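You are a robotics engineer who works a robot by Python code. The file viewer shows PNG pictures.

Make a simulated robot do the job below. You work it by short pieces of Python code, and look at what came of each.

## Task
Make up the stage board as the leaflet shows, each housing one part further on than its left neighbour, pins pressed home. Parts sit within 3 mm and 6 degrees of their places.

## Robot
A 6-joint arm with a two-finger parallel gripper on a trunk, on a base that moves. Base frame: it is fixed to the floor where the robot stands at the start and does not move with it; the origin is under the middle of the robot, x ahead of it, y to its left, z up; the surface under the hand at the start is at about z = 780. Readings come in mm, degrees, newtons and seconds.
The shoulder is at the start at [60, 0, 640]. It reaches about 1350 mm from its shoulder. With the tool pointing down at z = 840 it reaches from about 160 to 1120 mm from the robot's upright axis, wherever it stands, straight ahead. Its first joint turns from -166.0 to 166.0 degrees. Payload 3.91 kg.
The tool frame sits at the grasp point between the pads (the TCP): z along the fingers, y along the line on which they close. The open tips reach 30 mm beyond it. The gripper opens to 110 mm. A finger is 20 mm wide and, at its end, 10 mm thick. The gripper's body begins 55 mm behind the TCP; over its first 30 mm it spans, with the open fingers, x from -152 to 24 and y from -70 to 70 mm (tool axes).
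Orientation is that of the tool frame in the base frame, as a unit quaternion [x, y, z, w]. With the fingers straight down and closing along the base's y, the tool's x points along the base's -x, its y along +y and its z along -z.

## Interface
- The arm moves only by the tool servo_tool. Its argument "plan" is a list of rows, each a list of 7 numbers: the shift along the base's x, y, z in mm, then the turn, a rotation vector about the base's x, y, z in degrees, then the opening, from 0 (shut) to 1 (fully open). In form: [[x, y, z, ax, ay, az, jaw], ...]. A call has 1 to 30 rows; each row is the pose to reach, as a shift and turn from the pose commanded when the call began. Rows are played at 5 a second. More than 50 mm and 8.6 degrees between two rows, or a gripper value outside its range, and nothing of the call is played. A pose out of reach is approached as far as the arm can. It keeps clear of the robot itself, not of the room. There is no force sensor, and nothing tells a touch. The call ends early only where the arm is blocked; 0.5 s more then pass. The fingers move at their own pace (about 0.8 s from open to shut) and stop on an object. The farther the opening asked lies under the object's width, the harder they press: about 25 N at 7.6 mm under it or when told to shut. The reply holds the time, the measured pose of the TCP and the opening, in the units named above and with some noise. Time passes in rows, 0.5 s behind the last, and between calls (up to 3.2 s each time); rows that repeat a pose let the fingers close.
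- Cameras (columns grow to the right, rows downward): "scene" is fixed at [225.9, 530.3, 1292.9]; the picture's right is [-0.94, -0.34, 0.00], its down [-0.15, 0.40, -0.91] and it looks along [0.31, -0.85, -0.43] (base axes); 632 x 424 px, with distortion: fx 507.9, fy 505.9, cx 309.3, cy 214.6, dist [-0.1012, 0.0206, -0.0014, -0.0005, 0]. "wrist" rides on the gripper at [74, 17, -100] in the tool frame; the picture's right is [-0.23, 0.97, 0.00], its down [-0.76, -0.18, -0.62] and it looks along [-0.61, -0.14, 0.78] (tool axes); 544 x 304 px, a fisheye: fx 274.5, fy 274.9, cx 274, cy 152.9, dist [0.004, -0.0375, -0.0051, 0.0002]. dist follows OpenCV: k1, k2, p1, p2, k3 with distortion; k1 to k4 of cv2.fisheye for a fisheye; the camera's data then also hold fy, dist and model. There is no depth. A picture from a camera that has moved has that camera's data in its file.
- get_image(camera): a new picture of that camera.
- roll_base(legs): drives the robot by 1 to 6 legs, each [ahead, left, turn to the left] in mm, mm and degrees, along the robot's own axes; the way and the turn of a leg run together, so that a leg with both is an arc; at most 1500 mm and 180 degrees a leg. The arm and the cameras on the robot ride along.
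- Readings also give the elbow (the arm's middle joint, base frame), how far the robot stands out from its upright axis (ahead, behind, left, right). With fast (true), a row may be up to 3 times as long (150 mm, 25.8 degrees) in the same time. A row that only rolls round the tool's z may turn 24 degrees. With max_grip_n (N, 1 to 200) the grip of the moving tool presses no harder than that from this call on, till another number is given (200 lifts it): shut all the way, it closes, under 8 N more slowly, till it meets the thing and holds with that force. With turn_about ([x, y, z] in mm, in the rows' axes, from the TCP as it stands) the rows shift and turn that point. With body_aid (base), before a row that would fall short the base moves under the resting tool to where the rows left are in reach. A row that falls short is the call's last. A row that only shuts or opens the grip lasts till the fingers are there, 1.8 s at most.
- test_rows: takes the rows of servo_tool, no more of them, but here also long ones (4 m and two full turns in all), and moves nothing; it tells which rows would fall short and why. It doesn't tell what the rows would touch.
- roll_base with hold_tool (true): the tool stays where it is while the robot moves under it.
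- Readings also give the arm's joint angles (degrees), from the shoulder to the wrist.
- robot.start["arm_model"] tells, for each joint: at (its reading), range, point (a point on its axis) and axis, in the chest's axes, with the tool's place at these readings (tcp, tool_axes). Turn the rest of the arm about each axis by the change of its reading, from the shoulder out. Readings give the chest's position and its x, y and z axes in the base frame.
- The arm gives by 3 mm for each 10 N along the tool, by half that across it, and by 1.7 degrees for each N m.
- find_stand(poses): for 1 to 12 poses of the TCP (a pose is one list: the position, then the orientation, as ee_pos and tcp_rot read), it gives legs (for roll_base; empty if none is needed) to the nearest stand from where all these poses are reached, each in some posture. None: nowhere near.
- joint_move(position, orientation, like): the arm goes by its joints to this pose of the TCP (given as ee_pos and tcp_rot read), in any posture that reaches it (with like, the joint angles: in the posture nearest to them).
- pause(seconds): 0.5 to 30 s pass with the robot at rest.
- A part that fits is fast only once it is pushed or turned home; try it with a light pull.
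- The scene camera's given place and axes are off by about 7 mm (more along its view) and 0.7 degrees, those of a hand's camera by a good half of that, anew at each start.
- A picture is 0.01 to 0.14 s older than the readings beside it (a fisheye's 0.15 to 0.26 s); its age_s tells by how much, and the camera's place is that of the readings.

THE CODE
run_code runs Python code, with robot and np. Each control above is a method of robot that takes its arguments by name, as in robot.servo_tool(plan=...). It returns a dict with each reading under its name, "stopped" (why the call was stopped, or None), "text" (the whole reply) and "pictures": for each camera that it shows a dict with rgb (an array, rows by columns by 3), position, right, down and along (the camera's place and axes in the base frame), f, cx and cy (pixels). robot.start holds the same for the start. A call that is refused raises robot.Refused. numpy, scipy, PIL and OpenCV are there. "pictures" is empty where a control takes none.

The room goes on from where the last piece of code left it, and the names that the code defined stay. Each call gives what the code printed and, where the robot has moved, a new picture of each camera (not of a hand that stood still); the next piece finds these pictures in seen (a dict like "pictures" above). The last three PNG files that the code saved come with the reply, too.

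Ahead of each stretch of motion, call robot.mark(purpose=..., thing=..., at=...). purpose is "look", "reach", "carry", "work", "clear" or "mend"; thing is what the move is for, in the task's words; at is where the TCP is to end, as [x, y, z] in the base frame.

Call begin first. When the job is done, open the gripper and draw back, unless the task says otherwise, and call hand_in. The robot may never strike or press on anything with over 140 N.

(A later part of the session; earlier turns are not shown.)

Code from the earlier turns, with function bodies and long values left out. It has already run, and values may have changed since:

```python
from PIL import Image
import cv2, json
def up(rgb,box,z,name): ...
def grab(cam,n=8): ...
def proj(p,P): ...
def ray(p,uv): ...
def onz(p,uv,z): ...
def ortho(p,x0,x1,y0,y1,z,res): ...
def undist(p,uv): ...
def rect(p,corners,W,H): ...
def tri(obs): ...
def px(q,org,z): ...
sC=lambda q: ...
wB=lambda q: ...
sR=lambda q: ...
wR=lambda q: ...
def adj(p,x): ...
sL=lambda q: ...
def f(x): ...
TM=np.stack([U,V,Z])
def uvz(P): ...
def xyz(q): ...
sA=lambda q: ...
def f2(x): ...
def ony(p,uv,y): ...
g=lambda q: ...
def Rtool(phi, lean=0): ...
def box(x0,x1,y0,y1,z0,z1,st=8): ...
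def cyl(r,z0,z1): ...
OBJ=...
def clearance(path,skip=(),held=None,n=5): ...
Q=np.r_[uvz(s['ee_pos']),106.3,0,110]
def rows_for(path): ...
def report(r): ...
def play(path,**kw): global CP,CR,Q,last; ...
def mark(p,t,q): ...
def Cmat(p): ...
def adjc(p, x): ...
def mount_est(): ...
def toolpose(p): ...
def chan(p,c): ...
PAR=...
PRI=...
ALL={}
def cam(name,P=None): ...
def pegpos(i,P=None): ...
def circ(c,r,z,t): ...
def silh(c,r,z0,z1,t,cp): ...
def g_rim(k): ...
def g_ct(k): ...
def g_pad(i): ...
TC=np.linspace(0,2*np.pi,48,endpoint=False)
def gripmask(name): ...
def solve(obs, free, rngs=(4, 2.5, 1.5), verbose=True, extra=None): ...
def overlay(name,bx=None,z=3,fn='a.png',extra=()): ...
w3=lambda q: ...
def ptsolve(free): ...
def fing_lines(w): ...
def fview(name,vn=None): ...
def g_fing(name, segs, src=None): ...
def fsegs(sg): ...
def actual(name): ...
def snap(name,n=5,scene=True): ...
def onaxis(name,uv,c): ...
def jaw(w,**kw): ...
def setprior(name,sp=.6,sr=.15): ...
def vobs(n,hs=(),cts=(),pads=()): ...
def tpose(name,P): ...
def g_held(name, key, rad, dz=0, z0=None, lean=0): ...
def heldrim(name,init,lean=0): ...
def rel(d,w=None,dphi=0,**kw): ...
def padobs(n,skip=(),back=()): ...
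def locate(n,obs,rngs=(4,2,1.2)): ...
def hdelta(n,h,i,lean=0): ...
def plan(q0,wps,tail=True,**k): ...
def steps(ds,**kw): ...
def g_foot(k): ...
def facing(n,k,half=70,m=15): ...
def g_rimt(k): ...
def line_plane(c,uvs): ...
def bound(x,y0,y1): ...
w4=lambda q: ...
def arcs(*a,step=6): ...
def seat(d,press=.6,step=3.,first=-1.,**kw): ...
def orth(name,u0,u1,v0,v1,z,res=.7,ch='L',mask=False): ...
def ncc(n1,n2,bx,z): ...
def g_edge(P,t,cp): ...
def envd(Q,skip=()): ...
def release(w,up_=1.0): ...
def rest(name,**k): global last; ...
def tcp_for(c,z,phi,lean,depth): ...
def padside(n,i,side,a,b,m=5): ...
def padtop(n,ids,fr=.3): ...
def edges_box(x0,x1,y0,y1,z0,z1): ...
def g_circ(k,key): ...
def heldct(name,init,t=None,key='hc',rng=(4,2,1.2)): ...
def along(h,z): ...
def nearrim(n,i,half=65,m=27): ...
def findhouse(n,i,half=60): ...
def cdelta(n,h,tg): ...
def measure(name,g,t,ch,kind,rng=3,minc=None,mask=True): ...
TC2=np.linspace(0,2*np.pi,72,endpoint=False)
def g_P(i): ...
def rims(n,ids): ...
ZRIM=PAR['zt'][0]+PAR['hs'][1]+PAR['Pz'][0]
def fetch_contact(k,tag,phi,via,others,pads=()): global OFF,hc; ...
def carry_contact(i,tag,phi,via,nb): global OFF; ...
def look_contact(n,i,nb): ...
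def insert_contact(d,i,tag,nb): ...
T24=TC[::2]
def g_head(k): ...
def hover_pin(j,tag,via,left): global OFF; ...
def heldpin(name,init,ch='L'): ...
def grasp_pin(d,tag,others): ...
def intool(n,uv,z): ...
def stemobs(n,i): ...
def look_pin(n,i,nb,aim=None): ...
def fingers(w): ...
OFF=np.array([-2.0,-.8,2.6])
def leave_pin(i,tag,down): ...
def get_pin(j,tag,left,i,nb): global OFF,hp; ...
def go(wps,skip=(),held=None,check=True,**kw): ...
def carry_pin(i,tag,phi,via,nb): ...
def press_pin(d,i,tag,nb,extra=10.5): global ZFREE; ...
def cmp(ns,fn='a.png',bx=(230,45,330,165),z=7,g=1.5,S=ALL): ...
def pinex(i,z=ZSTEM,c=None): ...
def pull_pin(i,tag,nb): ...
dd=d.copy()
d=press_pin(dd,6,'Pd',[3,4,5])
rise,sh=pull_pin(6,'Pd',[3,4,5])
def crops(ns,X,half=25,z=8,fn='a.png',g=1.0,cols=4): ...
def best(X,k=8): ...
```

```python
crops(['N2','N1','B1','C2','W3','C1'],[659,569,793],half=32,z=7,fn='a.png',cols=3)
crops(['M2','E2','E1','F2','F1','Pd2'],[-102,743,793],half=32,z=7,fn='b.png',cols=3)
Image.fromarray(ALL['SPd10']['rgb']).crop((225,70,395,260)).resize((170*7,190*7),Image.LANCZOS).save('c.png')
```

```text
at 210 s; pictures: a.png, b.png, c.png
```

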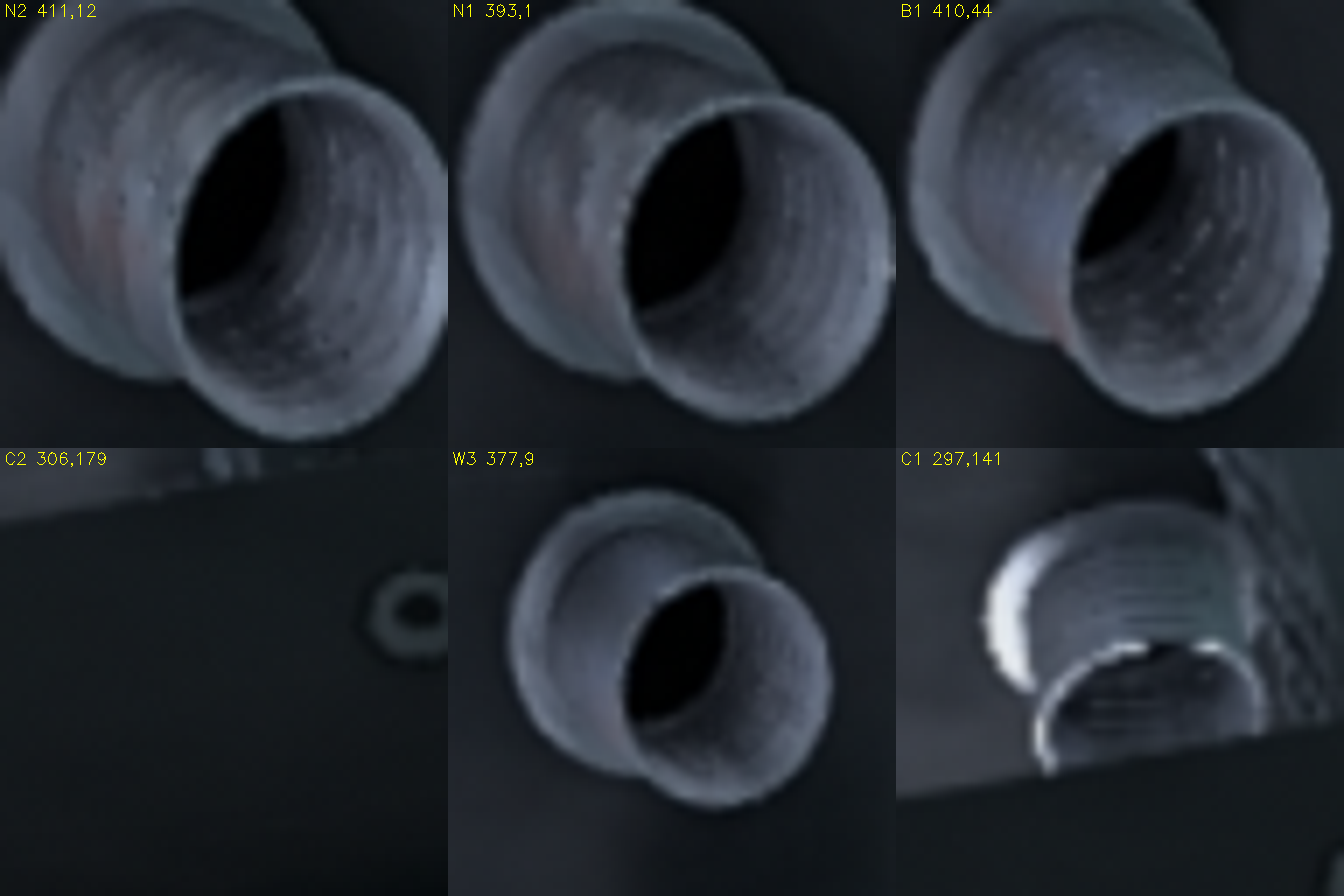

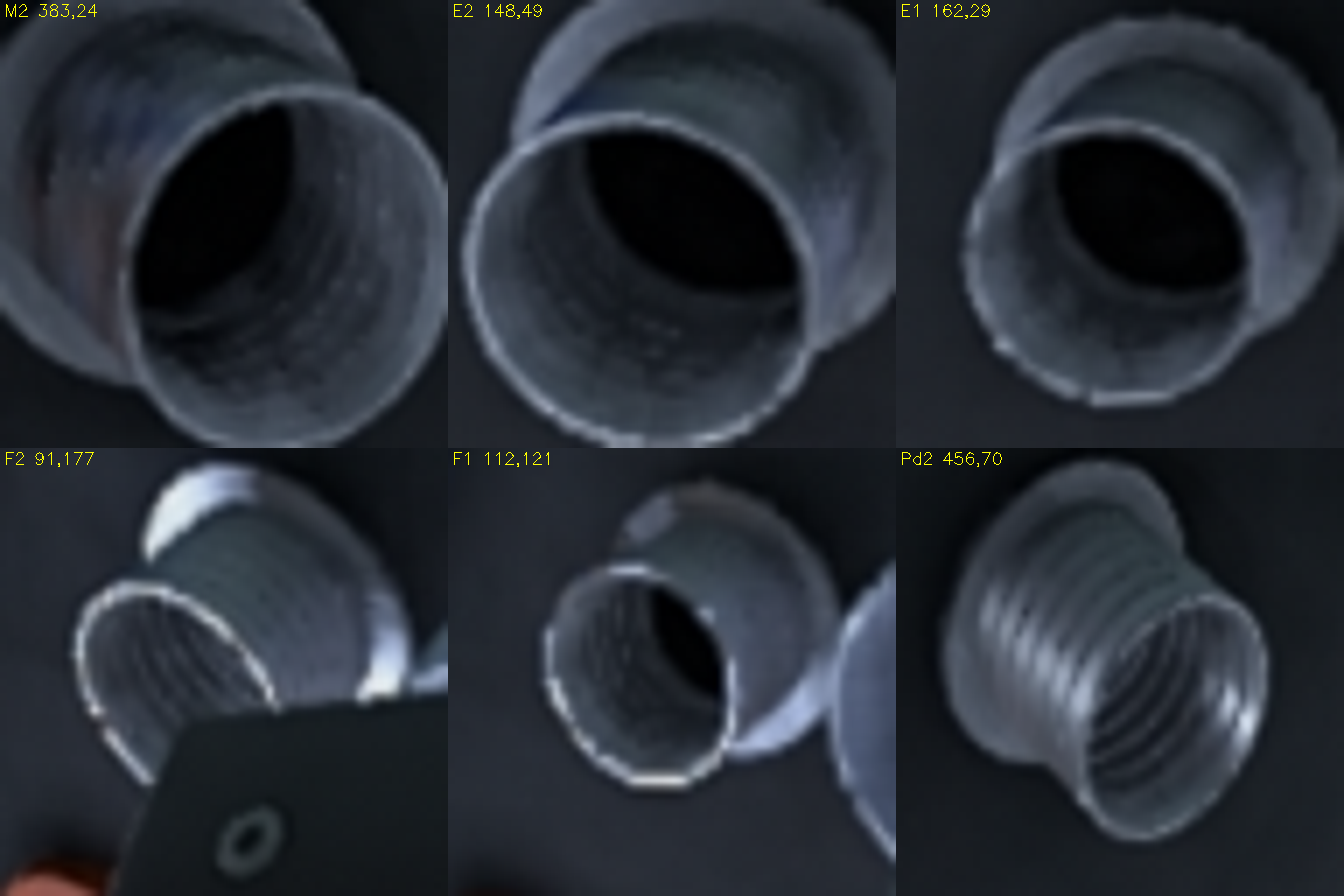

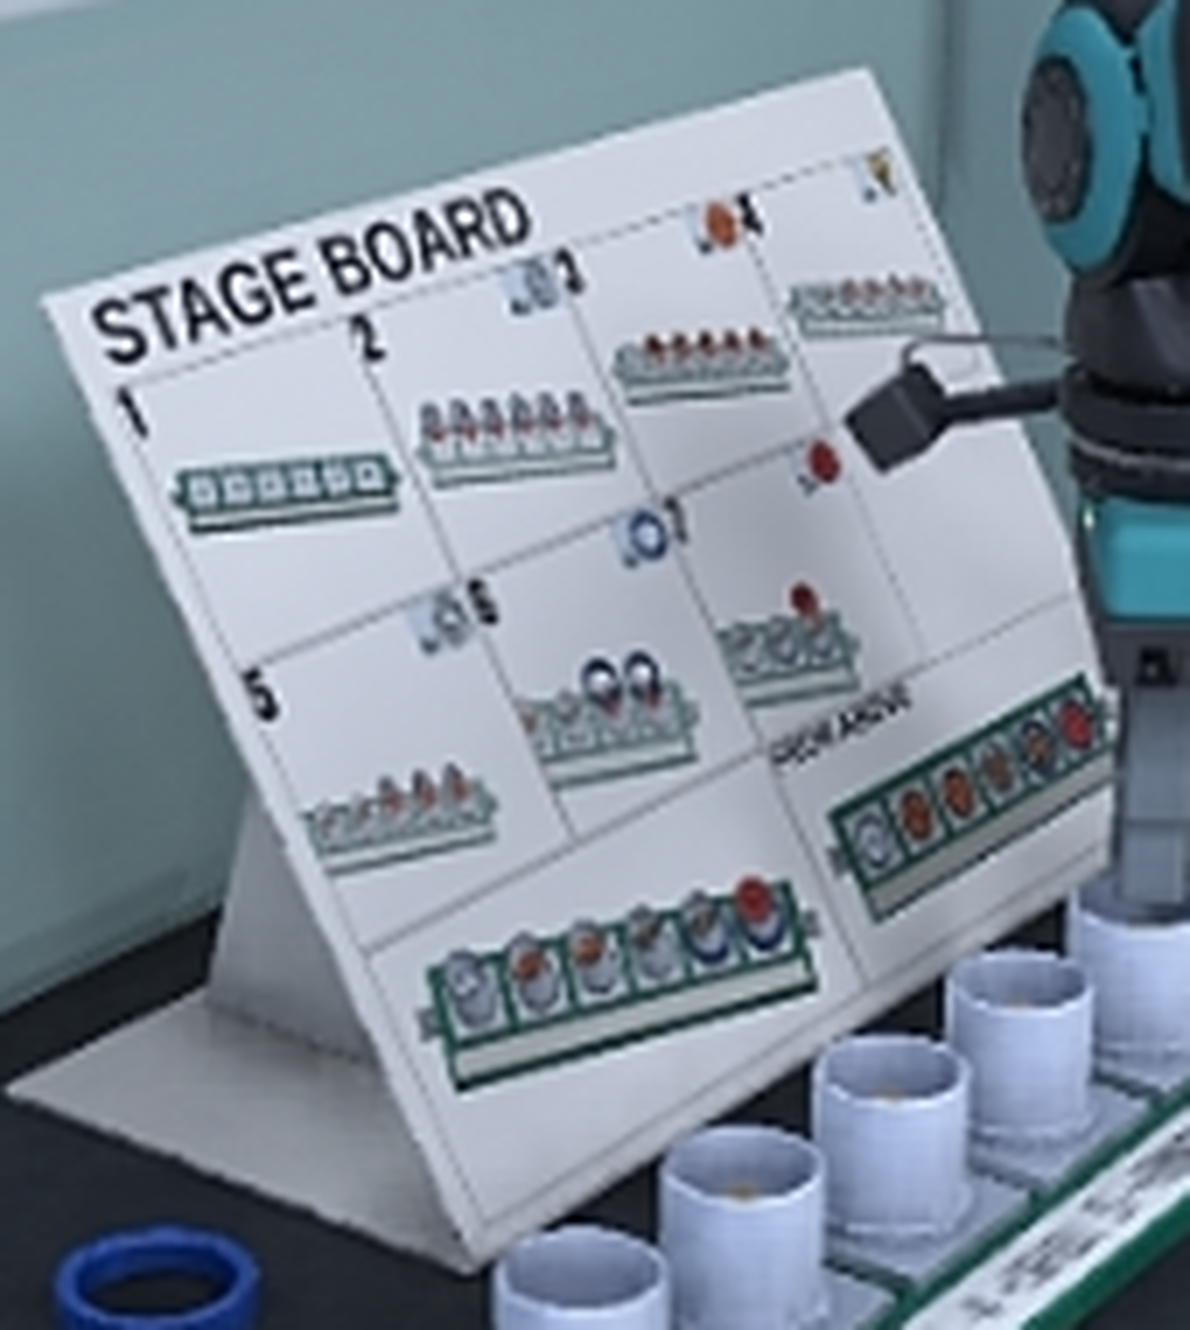

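```python
P7=lambda org,q:px(q,org,7)
# centre of the top rim, by eye
t1=tri([(cam('N2'),P7((411,12),(318,258))),(cam('N1'),P7((393,1),(758-448,258))),(cam('B1'),P7((410,44),(1199-896,256))),(cam('W3'),P7((377,9),(725-448,686-448)))]);print(uvz(t1[0]),t1[1])
t2=tri([(cam('M2'),P7((383,24),(295,270))),(cam('E2'),P7((148,49),(640-448,280))),(cam('E1'),P7((162,29),(1108-896,262))),(cam('F1'),P7((112,121),(640-448,675-448))),(cam('Pd2'),P7((456,70),(1175-896,718-448)))]);print(uvz(t2[0]),t2[1])
PAR['s1']=uvz(t1[0])[:2];PAR['s2']=uvz(t2[0])[:2];PAR['stop']=np.array([13.5,uvz(t2[0])[2]-PAR['zt'][0]]);PAR['sfl']=np.array([18.,-.5])
def shell_obs(n,k): return [(n,g_circ(k,'stop'),T24,'L','ridge',None),(n,g_circ(k,'sfl'),facing(n,k,95,17),'L','out','bsf')]
ob=sum([shell_obs(n,'s1') for n in['N2','N1','B1','W3']]+[shell_obs(n,'s2') for n in['M2','E2','E1','F1','Pd2']],[])
solve(ob,['s1','s2','stop','sfl'],rngs=(4,2.5,1.5))
def ovs(ns,X,half=36,z=6,fn='a.png',cols=3,extra=()):
    ims=[]
    for n in ns:
        c=proj(cam(n),xyz(np.array(X,float))[None])[0];x,y=int(round(c[0])),int(round(c[1]));ims.append(overlay(n,(x-half,y-half,x+half,y+half),z,None,extra))
    while len(ims)%cols and len(ims)>cols: ims.append(ims[0]*0)
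    Image.fromarray(np.vstack([np.hstack(ims[i:i+cols]) for i in range(0,len(ims),cols)])).save(fn)
ovs(['N2','N1','B1','W3'],[*PAR['s1'],793],cols=2);ovs(['M2','E2','E1','F1','Pd2'],[*PAR['s2'],793],fn='b.png')
```

```text
[661.4  570.54 802.95] [0.43554632883160893, 0.4290030449327036, 0.10334247270601202, 0.1779373252658136]
[-101.37  744.    802.66] [0.04599720044527857, 1.1258982708110734, 0.722771289079526, 2.039398501945611, 0.4651539576549253]
n 319 mad px 0.4536943646985907
  s1 [661.48 570.29] +- [0.08 0.06]
  s2 [-101.2   743.54] +- [0.06 0.05]
  stop [14.24 21.6 ] +- [0.03 0.09]
  sfl [19.19  0.06] +- [0.05 0.16]
at 210 s; pictures: a.png, b.png
```

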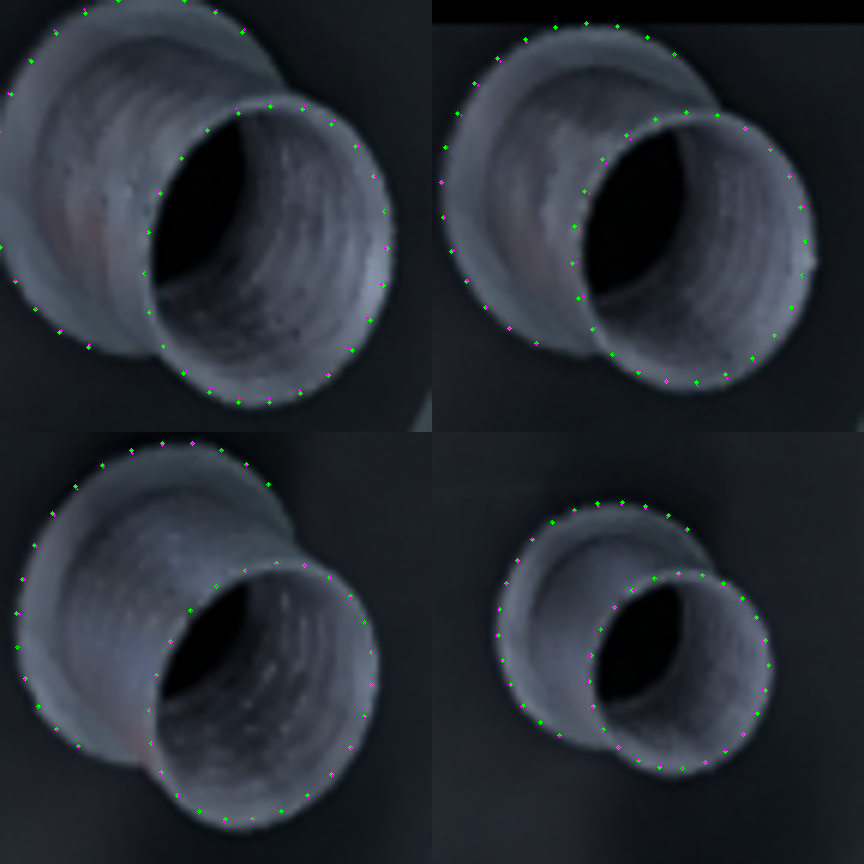

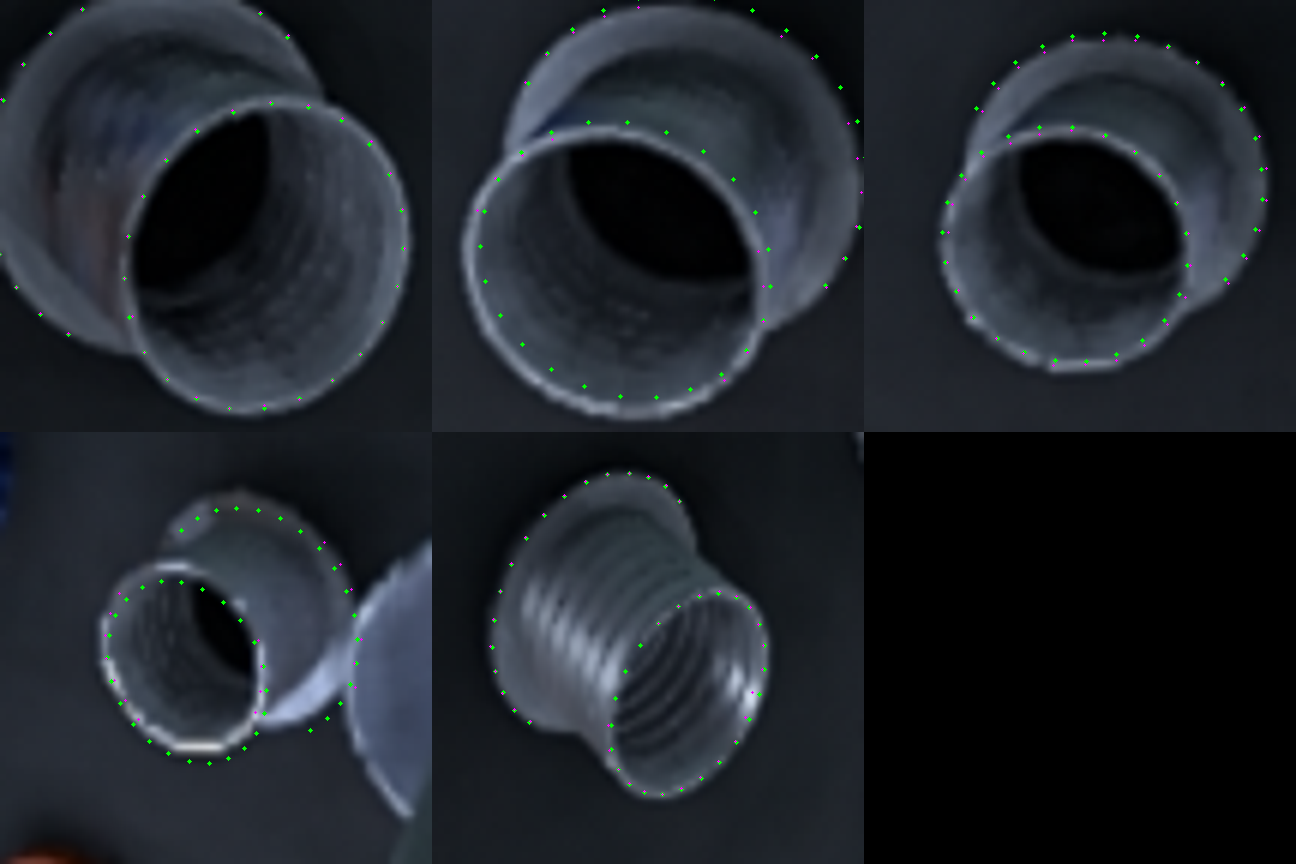

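```python
for k in['s1','s2']: OBJ[k]=(*PAR[k],19,803)
OBJ['s3']=(*OBJ['s3'][:2],19,803)
print(Q,OFF)
OFF=np.array([-2.,-1.,2.2])
c=PAR['s1'];mark('reach','shell',[*c,828])
go([[360,541,893,-58,0,16],[c[0]-45,c[1]-4,888,-90,0,44],[*c,868,-90,0,44],[*c,846,-90,0,44]],skip=['s1'],vend=8,tail=False,blend=30)
rest('Qa1')
def fit_shell(n,k,show=True):
    setprior(n,.8,.15);solve(shell_obs(n,k),[k],rngs=(5,2.5,1.5));o,R=actual(n);print('tcp',o,'shell - tcp',PAR[k]-o[:2])
    if show: ovs([n],[*PAR[k],793],half=55,z=8)
fit_shell('Qa1','s1')
```

```text
[349.32 541.3  876.8  -56.     0.    13.  ] [-2.  -0.8  2.9]
12 rows; clear [((14.6, 0), ('fing', 'P6')), ((16.5, 11), ('body', 'rwall')), ((31.5, 11), ('wrist', 'rwall'))]
t 212.8 stopped None tcp [662.53 570.79 845.5 ] err [-0.96 -0.5   1.7 ] rot err [-0.16  0.32 -0.03] w 43.5 q7 126.9
Qa1 cam-derived tcp [661.29 571.36 844.75] off [-2.19  0.06  0.95] rot [-0.17  0.37 -0.01]
n 41 mad px 0.20161355230190472
  s1 [661.84 570.67] +- [0.07 0.08]
tcp [661.91 571.08 845.23] shell - tcp [-0.07 -0.4 ]
at 213 s; pictures: scene, wrist, a.png
```

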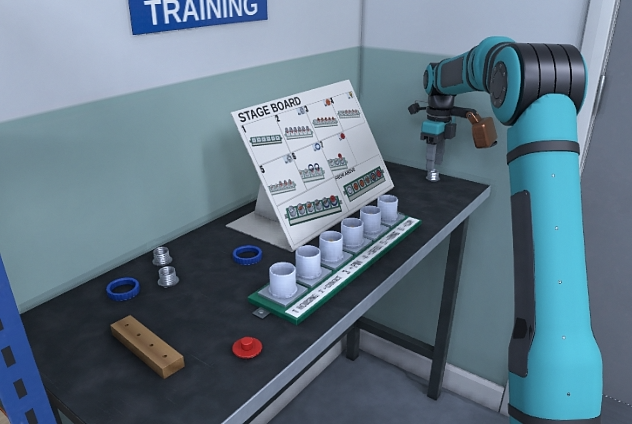

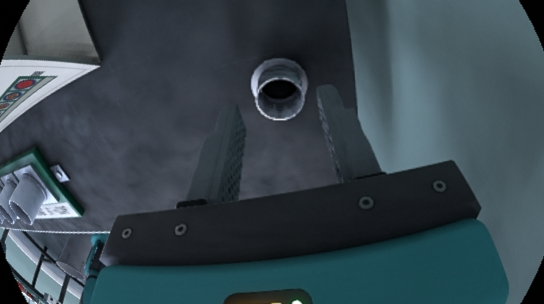

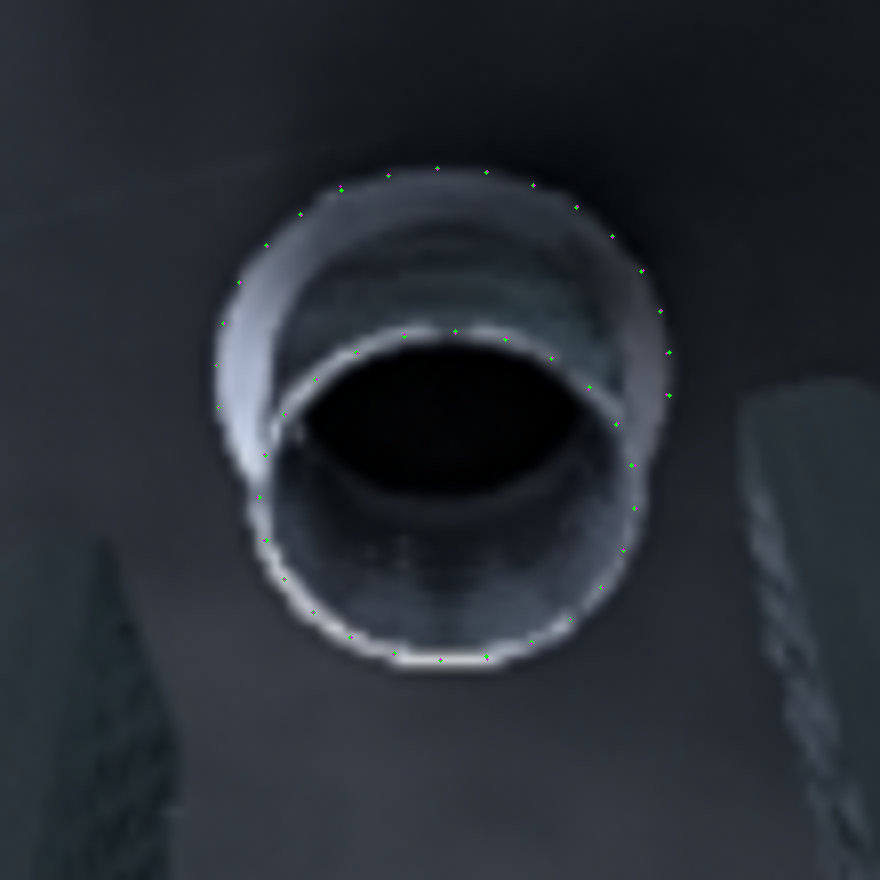

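```python
def g_up(k,key,kz): return lambda P,t,cp:circ(P[k],P[key][0],P['zt'][0]+P[key][1]+P[kz][0],t)
def fit_shell_z(n,k):
    PAR['X']=PAR[k].copy();PAR['Xz']=np.zeros(1)
    solve([(n,g_up('X','stop','Xz'),T24,'L','ridge',None),(n,g_up('X','sfl','Xz'),facing(n,k,95,17),'L','out','bsf')],['X','Xz'],rngs=(3,1.5))
fit_shell_z('Qa1','s1')
def grip_shell(n,k,tag,depth=25.):
    o,R=actual(n);top=np.r_[PAR[k],PAR['zt'][0]+PAR['stop'][1]];d=top-(o+R@[0,-.4,depth]);print('d',d)
    steps([np.r_[d[:2]*(.8 if abs(Q[4])<1 else f),d[2]*f] for f in(.25,.6,.88,1)]);jaw(24.);snap(tag,scene=False)
    o,R=actual(tag);PAR['hsh']=R.T@(top-o);print('expected in tool',PAR['hsh'])
grip_shell('Qa1','s1','Qa2')
def held_shell(n,lean=0,show=True):
    H=PAR['stop'][1]-PAR['sfl'][1]
    ob=[(n,g_held(n,'hsh',PAR['stop'][0],lean=lean),arcs((130,235),(-50,45),step=7),'L','ridge',None,False),(n,g_held(n,'hsh',PAR['sfl'][0],dz=-H,lean=lean),arcs((115,245),step=7),'L','out','bsf',False)]
    PRI['hsh']=(PAR['hsh'].copy(),np.array([2,1,.7]));solve(ob,['hsh'],rngs=(3.5,2,1.3))
    if show: overlay(n,(225,40,335,160),8)
held_shell('Qa2')
```

```text
n 41 mad px 0.1828432268876816
  X [661.88 570.75] +- [0.09 0.23]
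  Xz [0.19] +- [0.48]
d [  0.49  -0.33 -17.45]
t 214.5 stopped None tcp [662.23 568.62 827.9 ] err [-1.65 -2.41  1.55] rot err [-0.16  0.32 -0.03] w 43.5 q7 126.8
t 215.4 stopped None tcp [662.13 568.59 827.8 ] err [-1.74 -2.44  1.45] rot err [ 0.    0.   -0.03] w 29.1 q7 126.9
Qa2 cam-derived tcp [661.32 570.01 827.9 ] off [-2.56 -1.02  1.55] rot [ 0.08 -0.04  0.01]
expected in tool [ 0.63  0.51 25.12]
n 48 mad px 0.13589259964080055
  hsh [ 1.38 -0.05 24.54] +- [0.17 0.09 0.32]
at 215 s; pictures: scene, wrist, a.png
```

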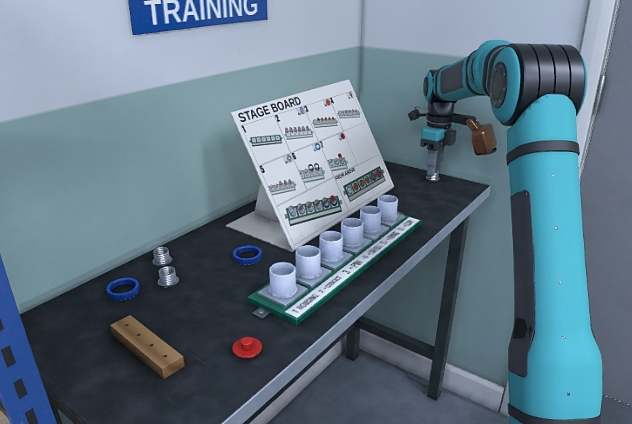

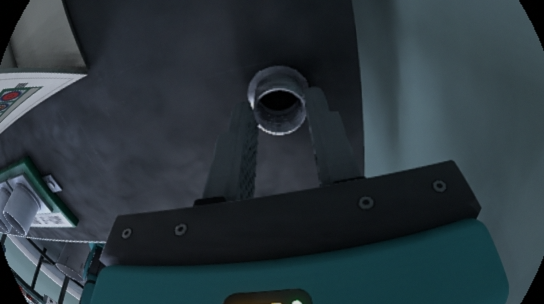

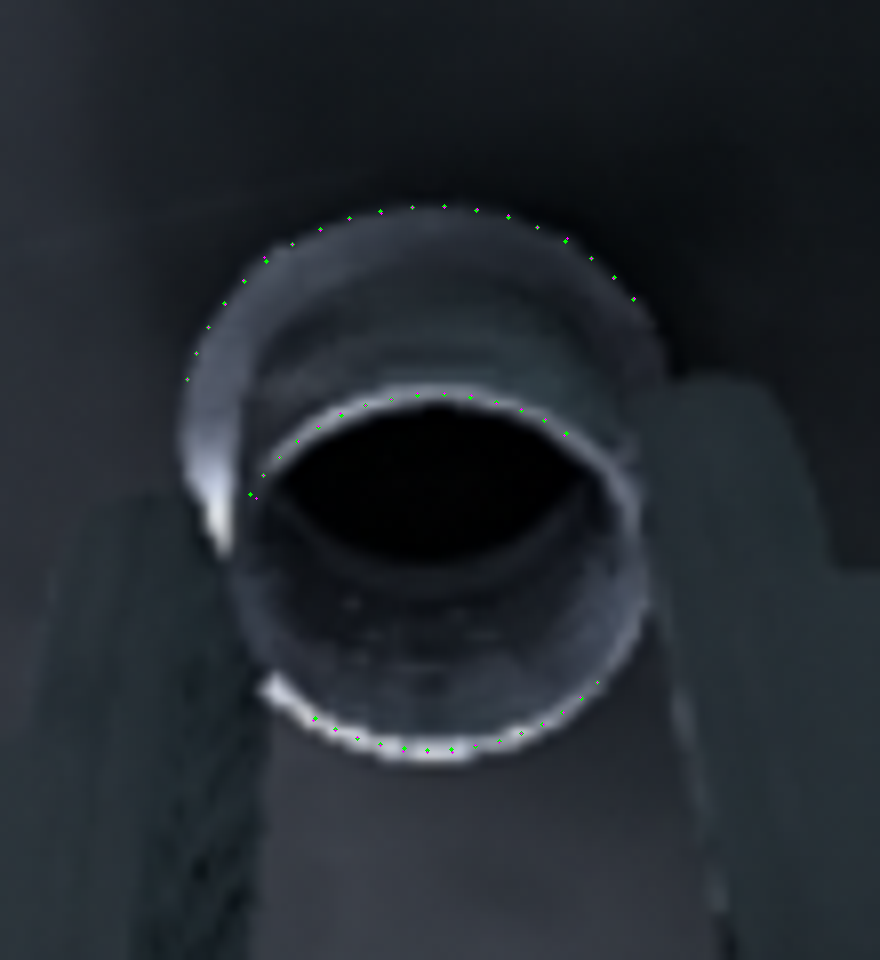

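```python
import types
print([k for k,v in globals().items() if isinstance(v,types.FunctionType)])
print(np.degrees(TC),np.degrees(TC2))
def g_foot(i): return lambda P,t,cp:circ(P['P%d'%i],P['foot'][0],P['zt'][0]+P['foot'][1]+P['Pz'][0],t)
old={i:PAR['P%d'%i].copy() for i in range(1,7)}
n='Pd10';setprior(n,.8,.15)
ob=padtop(n,[3,4,5,6],.22)+rims(n,[3,4,5])+[(n,g_P(6),facing(n,'P6',60,17),'L','ridge',None,False)]
solve(ob,['d'+n,'P3','P4','P5','P6'],rngs=(4,2,1.2))
for i in range(3,7): print(i,PAR['P%d'%i]-old[i],PAR['P%d'%i]-pegpos(i))
overlay(n,(0,0,370,150),4)
```

```text
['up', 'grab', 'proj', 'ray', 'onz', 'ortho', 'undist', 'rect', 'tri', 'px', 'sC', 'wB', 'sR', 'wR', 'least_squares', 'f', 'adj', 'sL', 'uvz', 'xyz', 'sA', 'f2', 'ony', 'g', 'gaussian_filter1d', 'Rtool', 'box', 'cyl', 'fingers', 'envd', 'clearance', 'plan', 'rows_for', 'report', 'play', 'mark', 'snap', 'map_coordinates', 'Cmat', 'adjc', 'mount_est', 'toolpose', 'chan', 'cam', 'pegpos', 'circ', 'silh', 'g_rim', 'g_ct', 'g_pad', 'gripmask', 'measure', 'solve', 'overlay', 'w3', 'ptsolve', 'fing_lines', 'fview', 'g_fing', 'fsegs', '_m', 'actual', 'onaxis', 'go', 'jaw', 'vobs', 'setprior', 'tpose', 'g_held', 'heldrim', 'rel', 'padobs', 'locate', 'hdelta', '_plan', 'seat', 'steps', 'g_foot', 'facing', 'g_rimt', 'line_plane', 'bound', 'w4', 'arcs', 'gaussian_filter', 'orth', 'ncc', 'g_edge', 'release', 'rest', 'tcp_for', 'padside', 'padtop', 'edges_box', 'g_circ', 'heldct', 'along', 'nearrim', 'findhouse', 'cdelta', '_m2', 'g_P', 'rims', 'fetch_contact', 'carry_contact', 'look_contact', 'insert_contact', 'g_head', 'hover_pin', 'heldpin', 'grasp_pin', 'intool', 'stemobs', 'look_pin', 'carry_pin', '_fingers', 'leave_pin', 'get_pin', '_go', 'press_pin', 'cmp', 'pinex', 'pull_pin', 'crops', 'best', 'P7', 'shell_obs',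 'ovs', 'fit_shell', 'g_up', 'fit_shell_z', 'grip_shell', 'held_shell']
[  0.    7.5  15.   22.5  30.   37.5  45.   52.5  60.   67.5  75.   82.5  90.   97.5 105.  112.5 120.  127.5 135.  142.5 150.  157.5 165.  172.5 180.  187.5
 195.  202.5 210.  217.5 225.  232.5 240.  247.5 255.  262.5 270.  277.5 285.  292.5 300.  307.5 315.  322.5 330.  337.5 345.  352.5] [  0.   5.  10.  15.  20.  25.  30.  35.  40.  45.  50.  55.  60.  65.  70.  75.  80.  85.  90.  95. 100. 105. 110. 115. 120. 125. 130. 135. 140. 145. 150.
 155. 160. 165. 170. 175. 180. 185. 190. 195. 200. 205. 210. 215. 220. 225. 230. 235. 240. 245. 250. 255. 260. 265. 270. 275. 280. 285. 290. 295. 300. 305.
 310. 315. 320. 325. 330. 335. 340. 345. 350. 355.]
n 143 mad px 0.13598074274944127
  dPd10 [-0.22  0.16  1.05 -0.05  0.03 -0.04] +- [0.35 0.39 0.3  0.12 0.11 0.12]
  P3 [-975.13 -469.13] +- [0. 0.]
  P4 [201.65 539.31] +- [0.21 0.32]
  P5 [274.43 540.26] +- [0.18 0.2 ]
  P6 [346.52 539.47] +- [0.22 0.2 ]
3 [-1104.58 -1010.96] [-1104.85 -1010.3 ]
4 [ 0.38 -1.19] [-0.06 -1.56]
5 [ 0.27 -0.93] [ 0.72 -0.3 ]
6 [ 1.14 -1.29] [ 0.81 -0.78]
at 215 s; pictures: a.png
```

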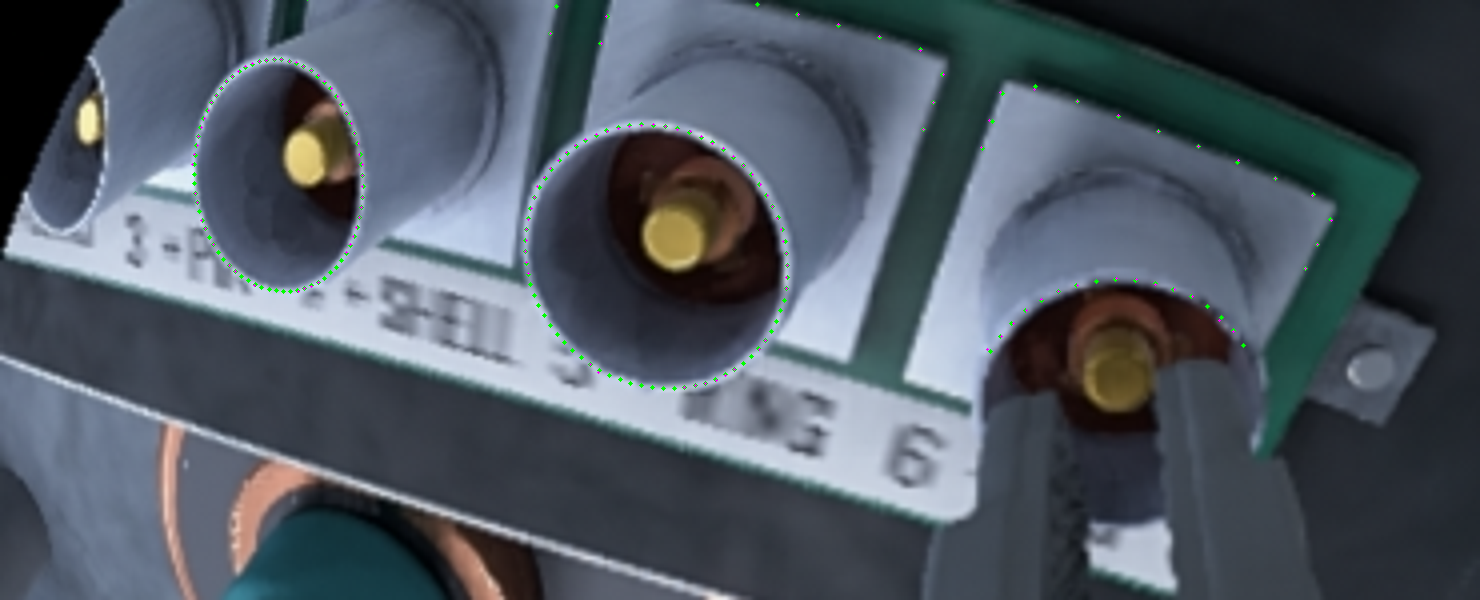

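```python
PAR['P3']=old[3]
```

```text
at 215 s; pictures: none, as the robot has not moved
```

```python
SH=23.3
del OBJ['s1']
def carry_shell(i,tag,phi,via,nb,lean=0,gap=5.):
    h=PAR['hsh'];R=TM@Rtool(phi,lean);t=np.r_[PAR['P%d'%i],ZRIM+SH+gap]-R@h
    Rl=(TM@Rtool(0,lean)).T;a=np.linspace(0,2*np.pi,24,endpoint=False);HS=np.array([h+Rl@[19*np.cos(x),19*np.sin(x),-SH] for x in a])
    mark('carry','shell',[*t[:2],t[2]-gap-17])
    go(via+[[*t[:2],t[2]+12,phi,lean,24],[*t,phi,lean,24]],held=HS,check=2,vend=7,tail=False,blend=20);rest(tag)
    return look_shell(tag,i,nb,lean)
def look_shell(n,i,nb,lean=0):
    held_shell(n,lean,False)
    locate(n,padtop(n,sorted(nb+[i]),.22)+rims(n,nb));d=cdelta(n,PAR['hsh'],[*PAR['P%d'%i],ZRIM+SH]);o,R=actual(n);c=o+R@PAR['hsh']
    solve.obs=[];overlay(n,(220,30,340,160),8,'b.png',[circ(PAR['P%d'%i],r_,ZRIM,TC2)[0] for r_ in(20,21.6)]+[circ(c[:2],14.2,c[2],T24)[0]]);return d
a=Q[:2]+OFF[:2]
d=carry_shell(6,'Qa3',-90,[[*a,862,-90,0,24],[a[0]-60,a[1]-6,905,-90,0,24],[400,542,911,-90,0,24]],[4,5])
```

```text
13 rows; clear [((4.8, 12), ('held', 'P6')), ((12.5, 0), ('held', 'table')), ((16.2, 0), ('body', 'rwall'))]
t 218.5 stopped None tcp [343.32 537.57 892.9 ] err [-5.25 -1.52  1.44] rot err [-0.11 -0.02 -0.03] w 29.1 q7 142.9
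Qa3 cam-derived tcp [344.48 536.28 893.32] off [-4.1  -2.81  1.86] rot [-0.    0.02  0.08]
n 42 mad px 0.4521023869656447
  hsh [ 2.09  0.06 23.6 ] +- [0.22 0.12 0.44]
Qa3 n 139 mad 0.24 tcp [344.59 536.35 893.13] off [-3.99 -2.74  1.67] vs read [-0.03 -1.08  0.23] rot [ 0.12 -0.07 -0.02]
delta [ 1.85  0.98 -5.41]
at 219 s; pictures: scene, wrist, b.png
```

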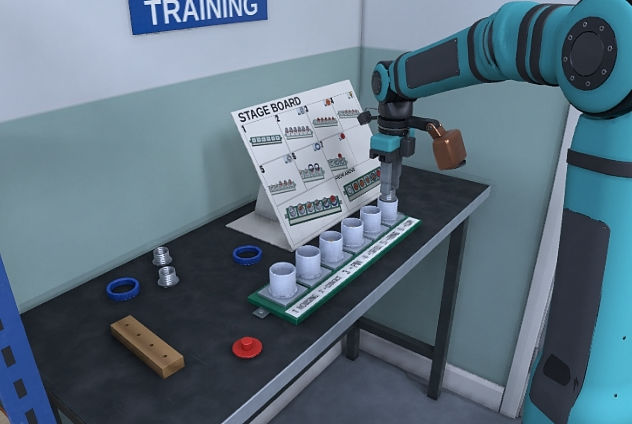

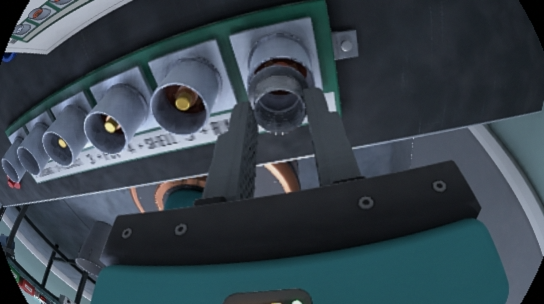

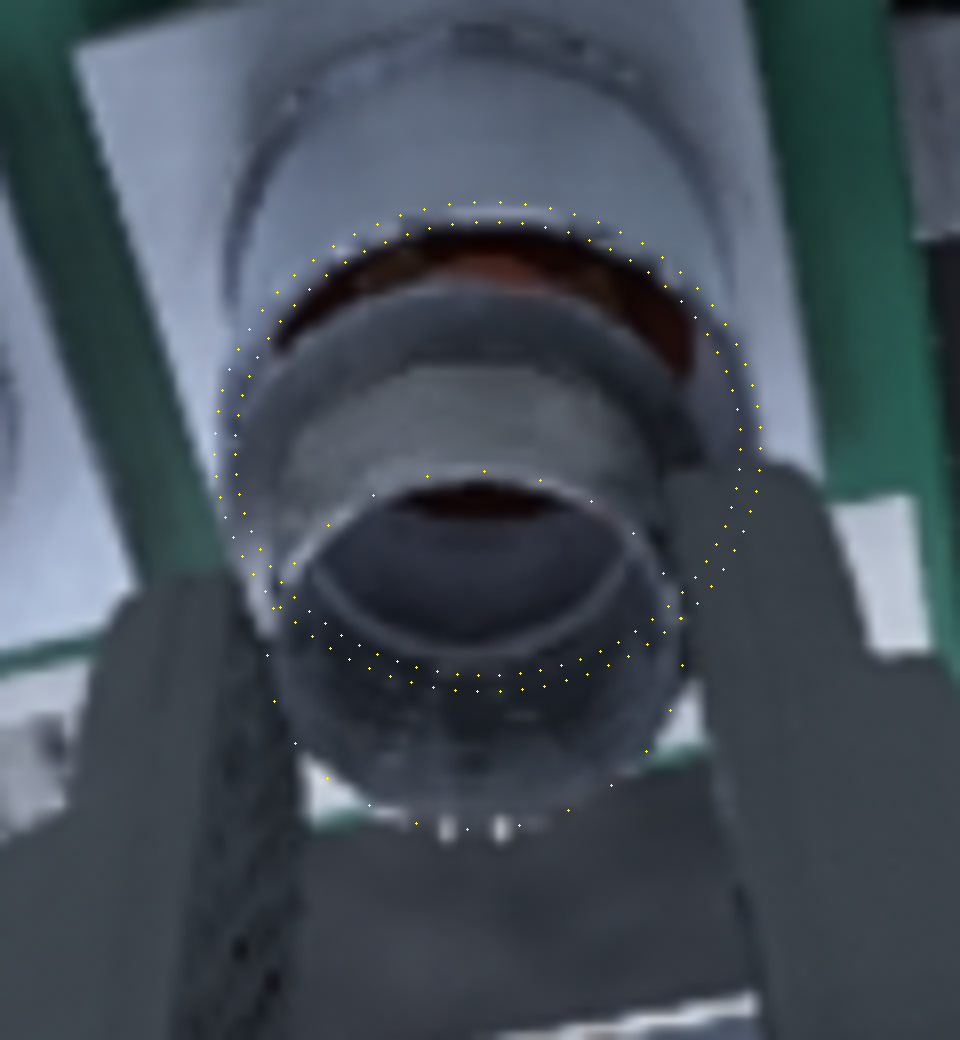

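```python
PAR['hsh']=np.array([1.38,-.05,24.54])
def look_shell(n,i,nb,lean=0):
    locate(n,padtop(n,sorted(nb+[i]),.22)+rims(n,nb));P0=PAR['P%d'%i].copy()
    solve([(n,g_P(i),facing(n,'P%d'%i,50,17),'L','ridge',None,False)],['P%d'%i],rngs=(2,1.2),verbose=False);print('own rim says',PAR['P%d'%i]-P0,len(solve.out[0]));PAR['P%d'%i]=P0
    d=cdelta(n,PAR['hsh'],[*PAR['P%d'%i],ZRIM+SH]);o,R=actual(n);H=PAR['stop'][1]-PAR['sfl'][1];cp=uvz(cam(n)['position'])
    solve.obs=[];overlay(n,(220,30,340,160),8,'b.png',[circ(PAR['P%d'%i],20.8,ZRIM,TC2)[0],g_held(n,'hsh',PAR['stop'][0],lean=lean)(PAR,T24,cp)[0],g_held(n,'hsh',19.1,dz=-H,lean=lean)(PAR,arcs((100,260)),cp)[0]]);return d
d=look_shell('Qa3',6,[4,5])
```

```text
Qa3 n 139 mad 0.24 tcp [344.59 536.35 893.16] off [-3.98 -2.74  1.7 ] vs read [-0.02 -1.07  0.26] rot [ 0.12 -0.08 -0.01]
own rim says [ 0.12 -0.16] 13
delta [ 1.95  1.69 -4.5 ]
at 219 s; pictures: b.png
```

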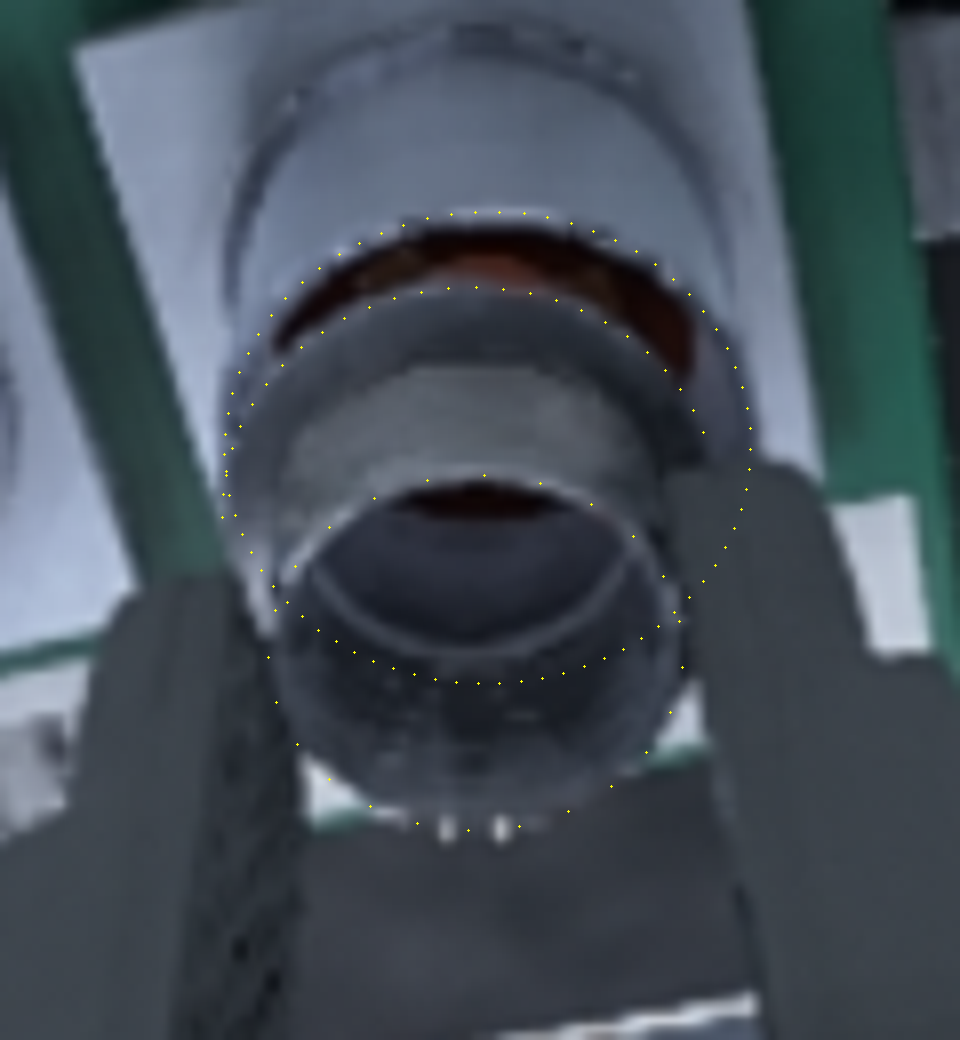

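```python
def to_mouth(d,gap=1.2,k=.78):
    z=d[2]+gap;steps([[k*d[0]*.7,k*d[1]*.7,z*.35],[k*d[0],k*d[1],z*.8],[k*d[0],k*d[1],z]])
to_mouth(d);rest('Qa4');d=look_shell('Qa4',6,[4,5])
```

```text
t 219.9 stopped None tcp [346.9  538.51 890.  ] err [-3.19 -1.9   1.84] rot err [-0.11 -0.02 -0.03] w 29.1 q7 142.8
Qa4 cam-derived tcp [346.65 538.5  889.63] off [-3.44 -1.9   1.47] rot [-0.04 -0.08  0.04]
Qa4 n 140 mad 0.26 tcp [346.96 537.98 889.88] off [-3.14 -2.43  1.72] vs read [-0.04 -0.56 -0.12] rot [ 0.14 -0.09  0.04]
own rim says [0.99 0.28] 16
delta [-0.42  0.05 -1.22]
at 220 s; pictures: scene, wrist, b.png
```

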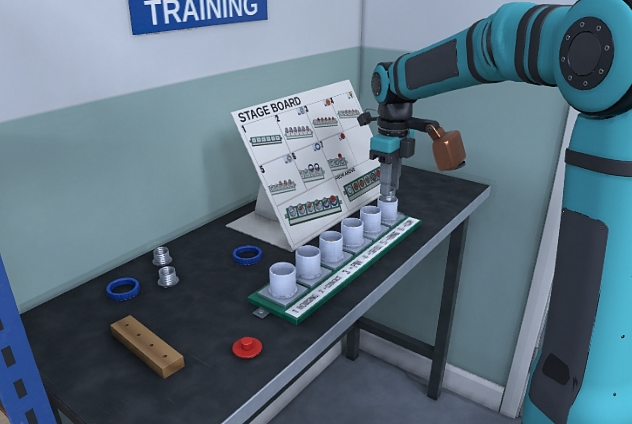

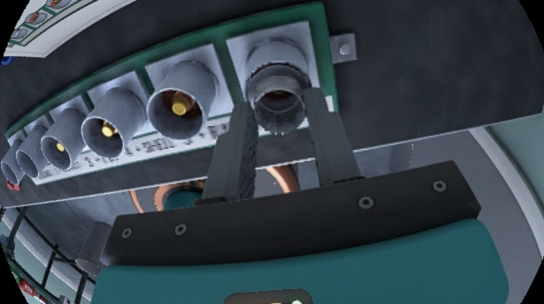

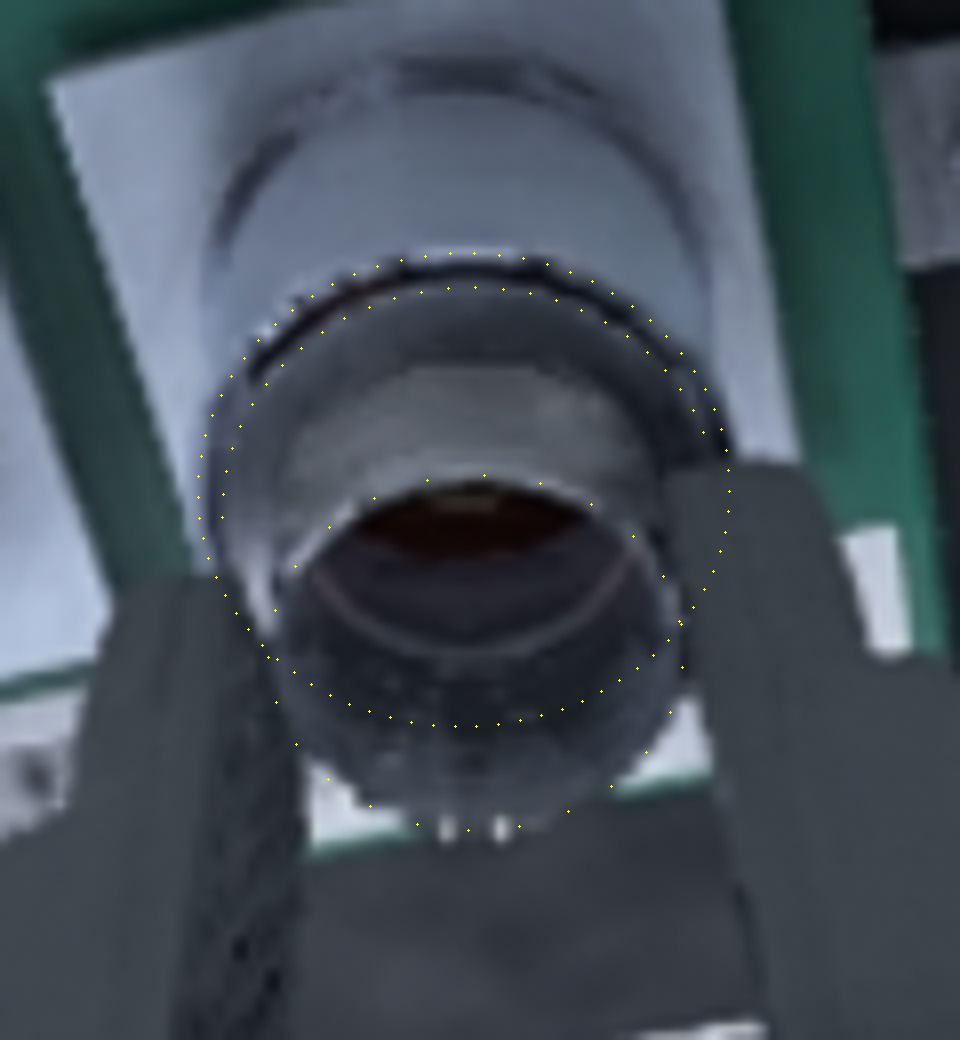

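```python
def sink(n,d,k=.6,tipgap=.9):
    z=ZRIM+30+tipgap-actual(n)[0][2]
    steps([[k*d[0],k*d[1],x] for x in[-.8,-2.2,-4.2,z*.42,z*.66,z*.87,z]])
sink('Qa4',d*[.5,1,1]);rest('Qa5');d=look_shell('Qa5',6,[4,5])
```

```text
t 222.0 stopped None tcp [348.41 538.33 873.7 ] err [-1.56 -2.11  3.7 ] rot err [-0.02  0.11 -0.03] w 29.1 q7 142.7
Qa5 cam-derived tcp [347.63 539.14 872.14] off [-2.34 -1.3   2.14] rot [-0.03 -0.03  0.04]
Qa5 n 136 mad 0.24 tcp [348.07 538.7  873.06] off [-1.9  -1.74  3.05] vs read [-0.37  0.46 -0.54] rot [ 0.22 -0.03  0.05]
own rim says [ 0.71 -0.05] 14
delta [-1.5 -0.7 15.6]
at 223 s; pictures: scene, wrist, b.png
```

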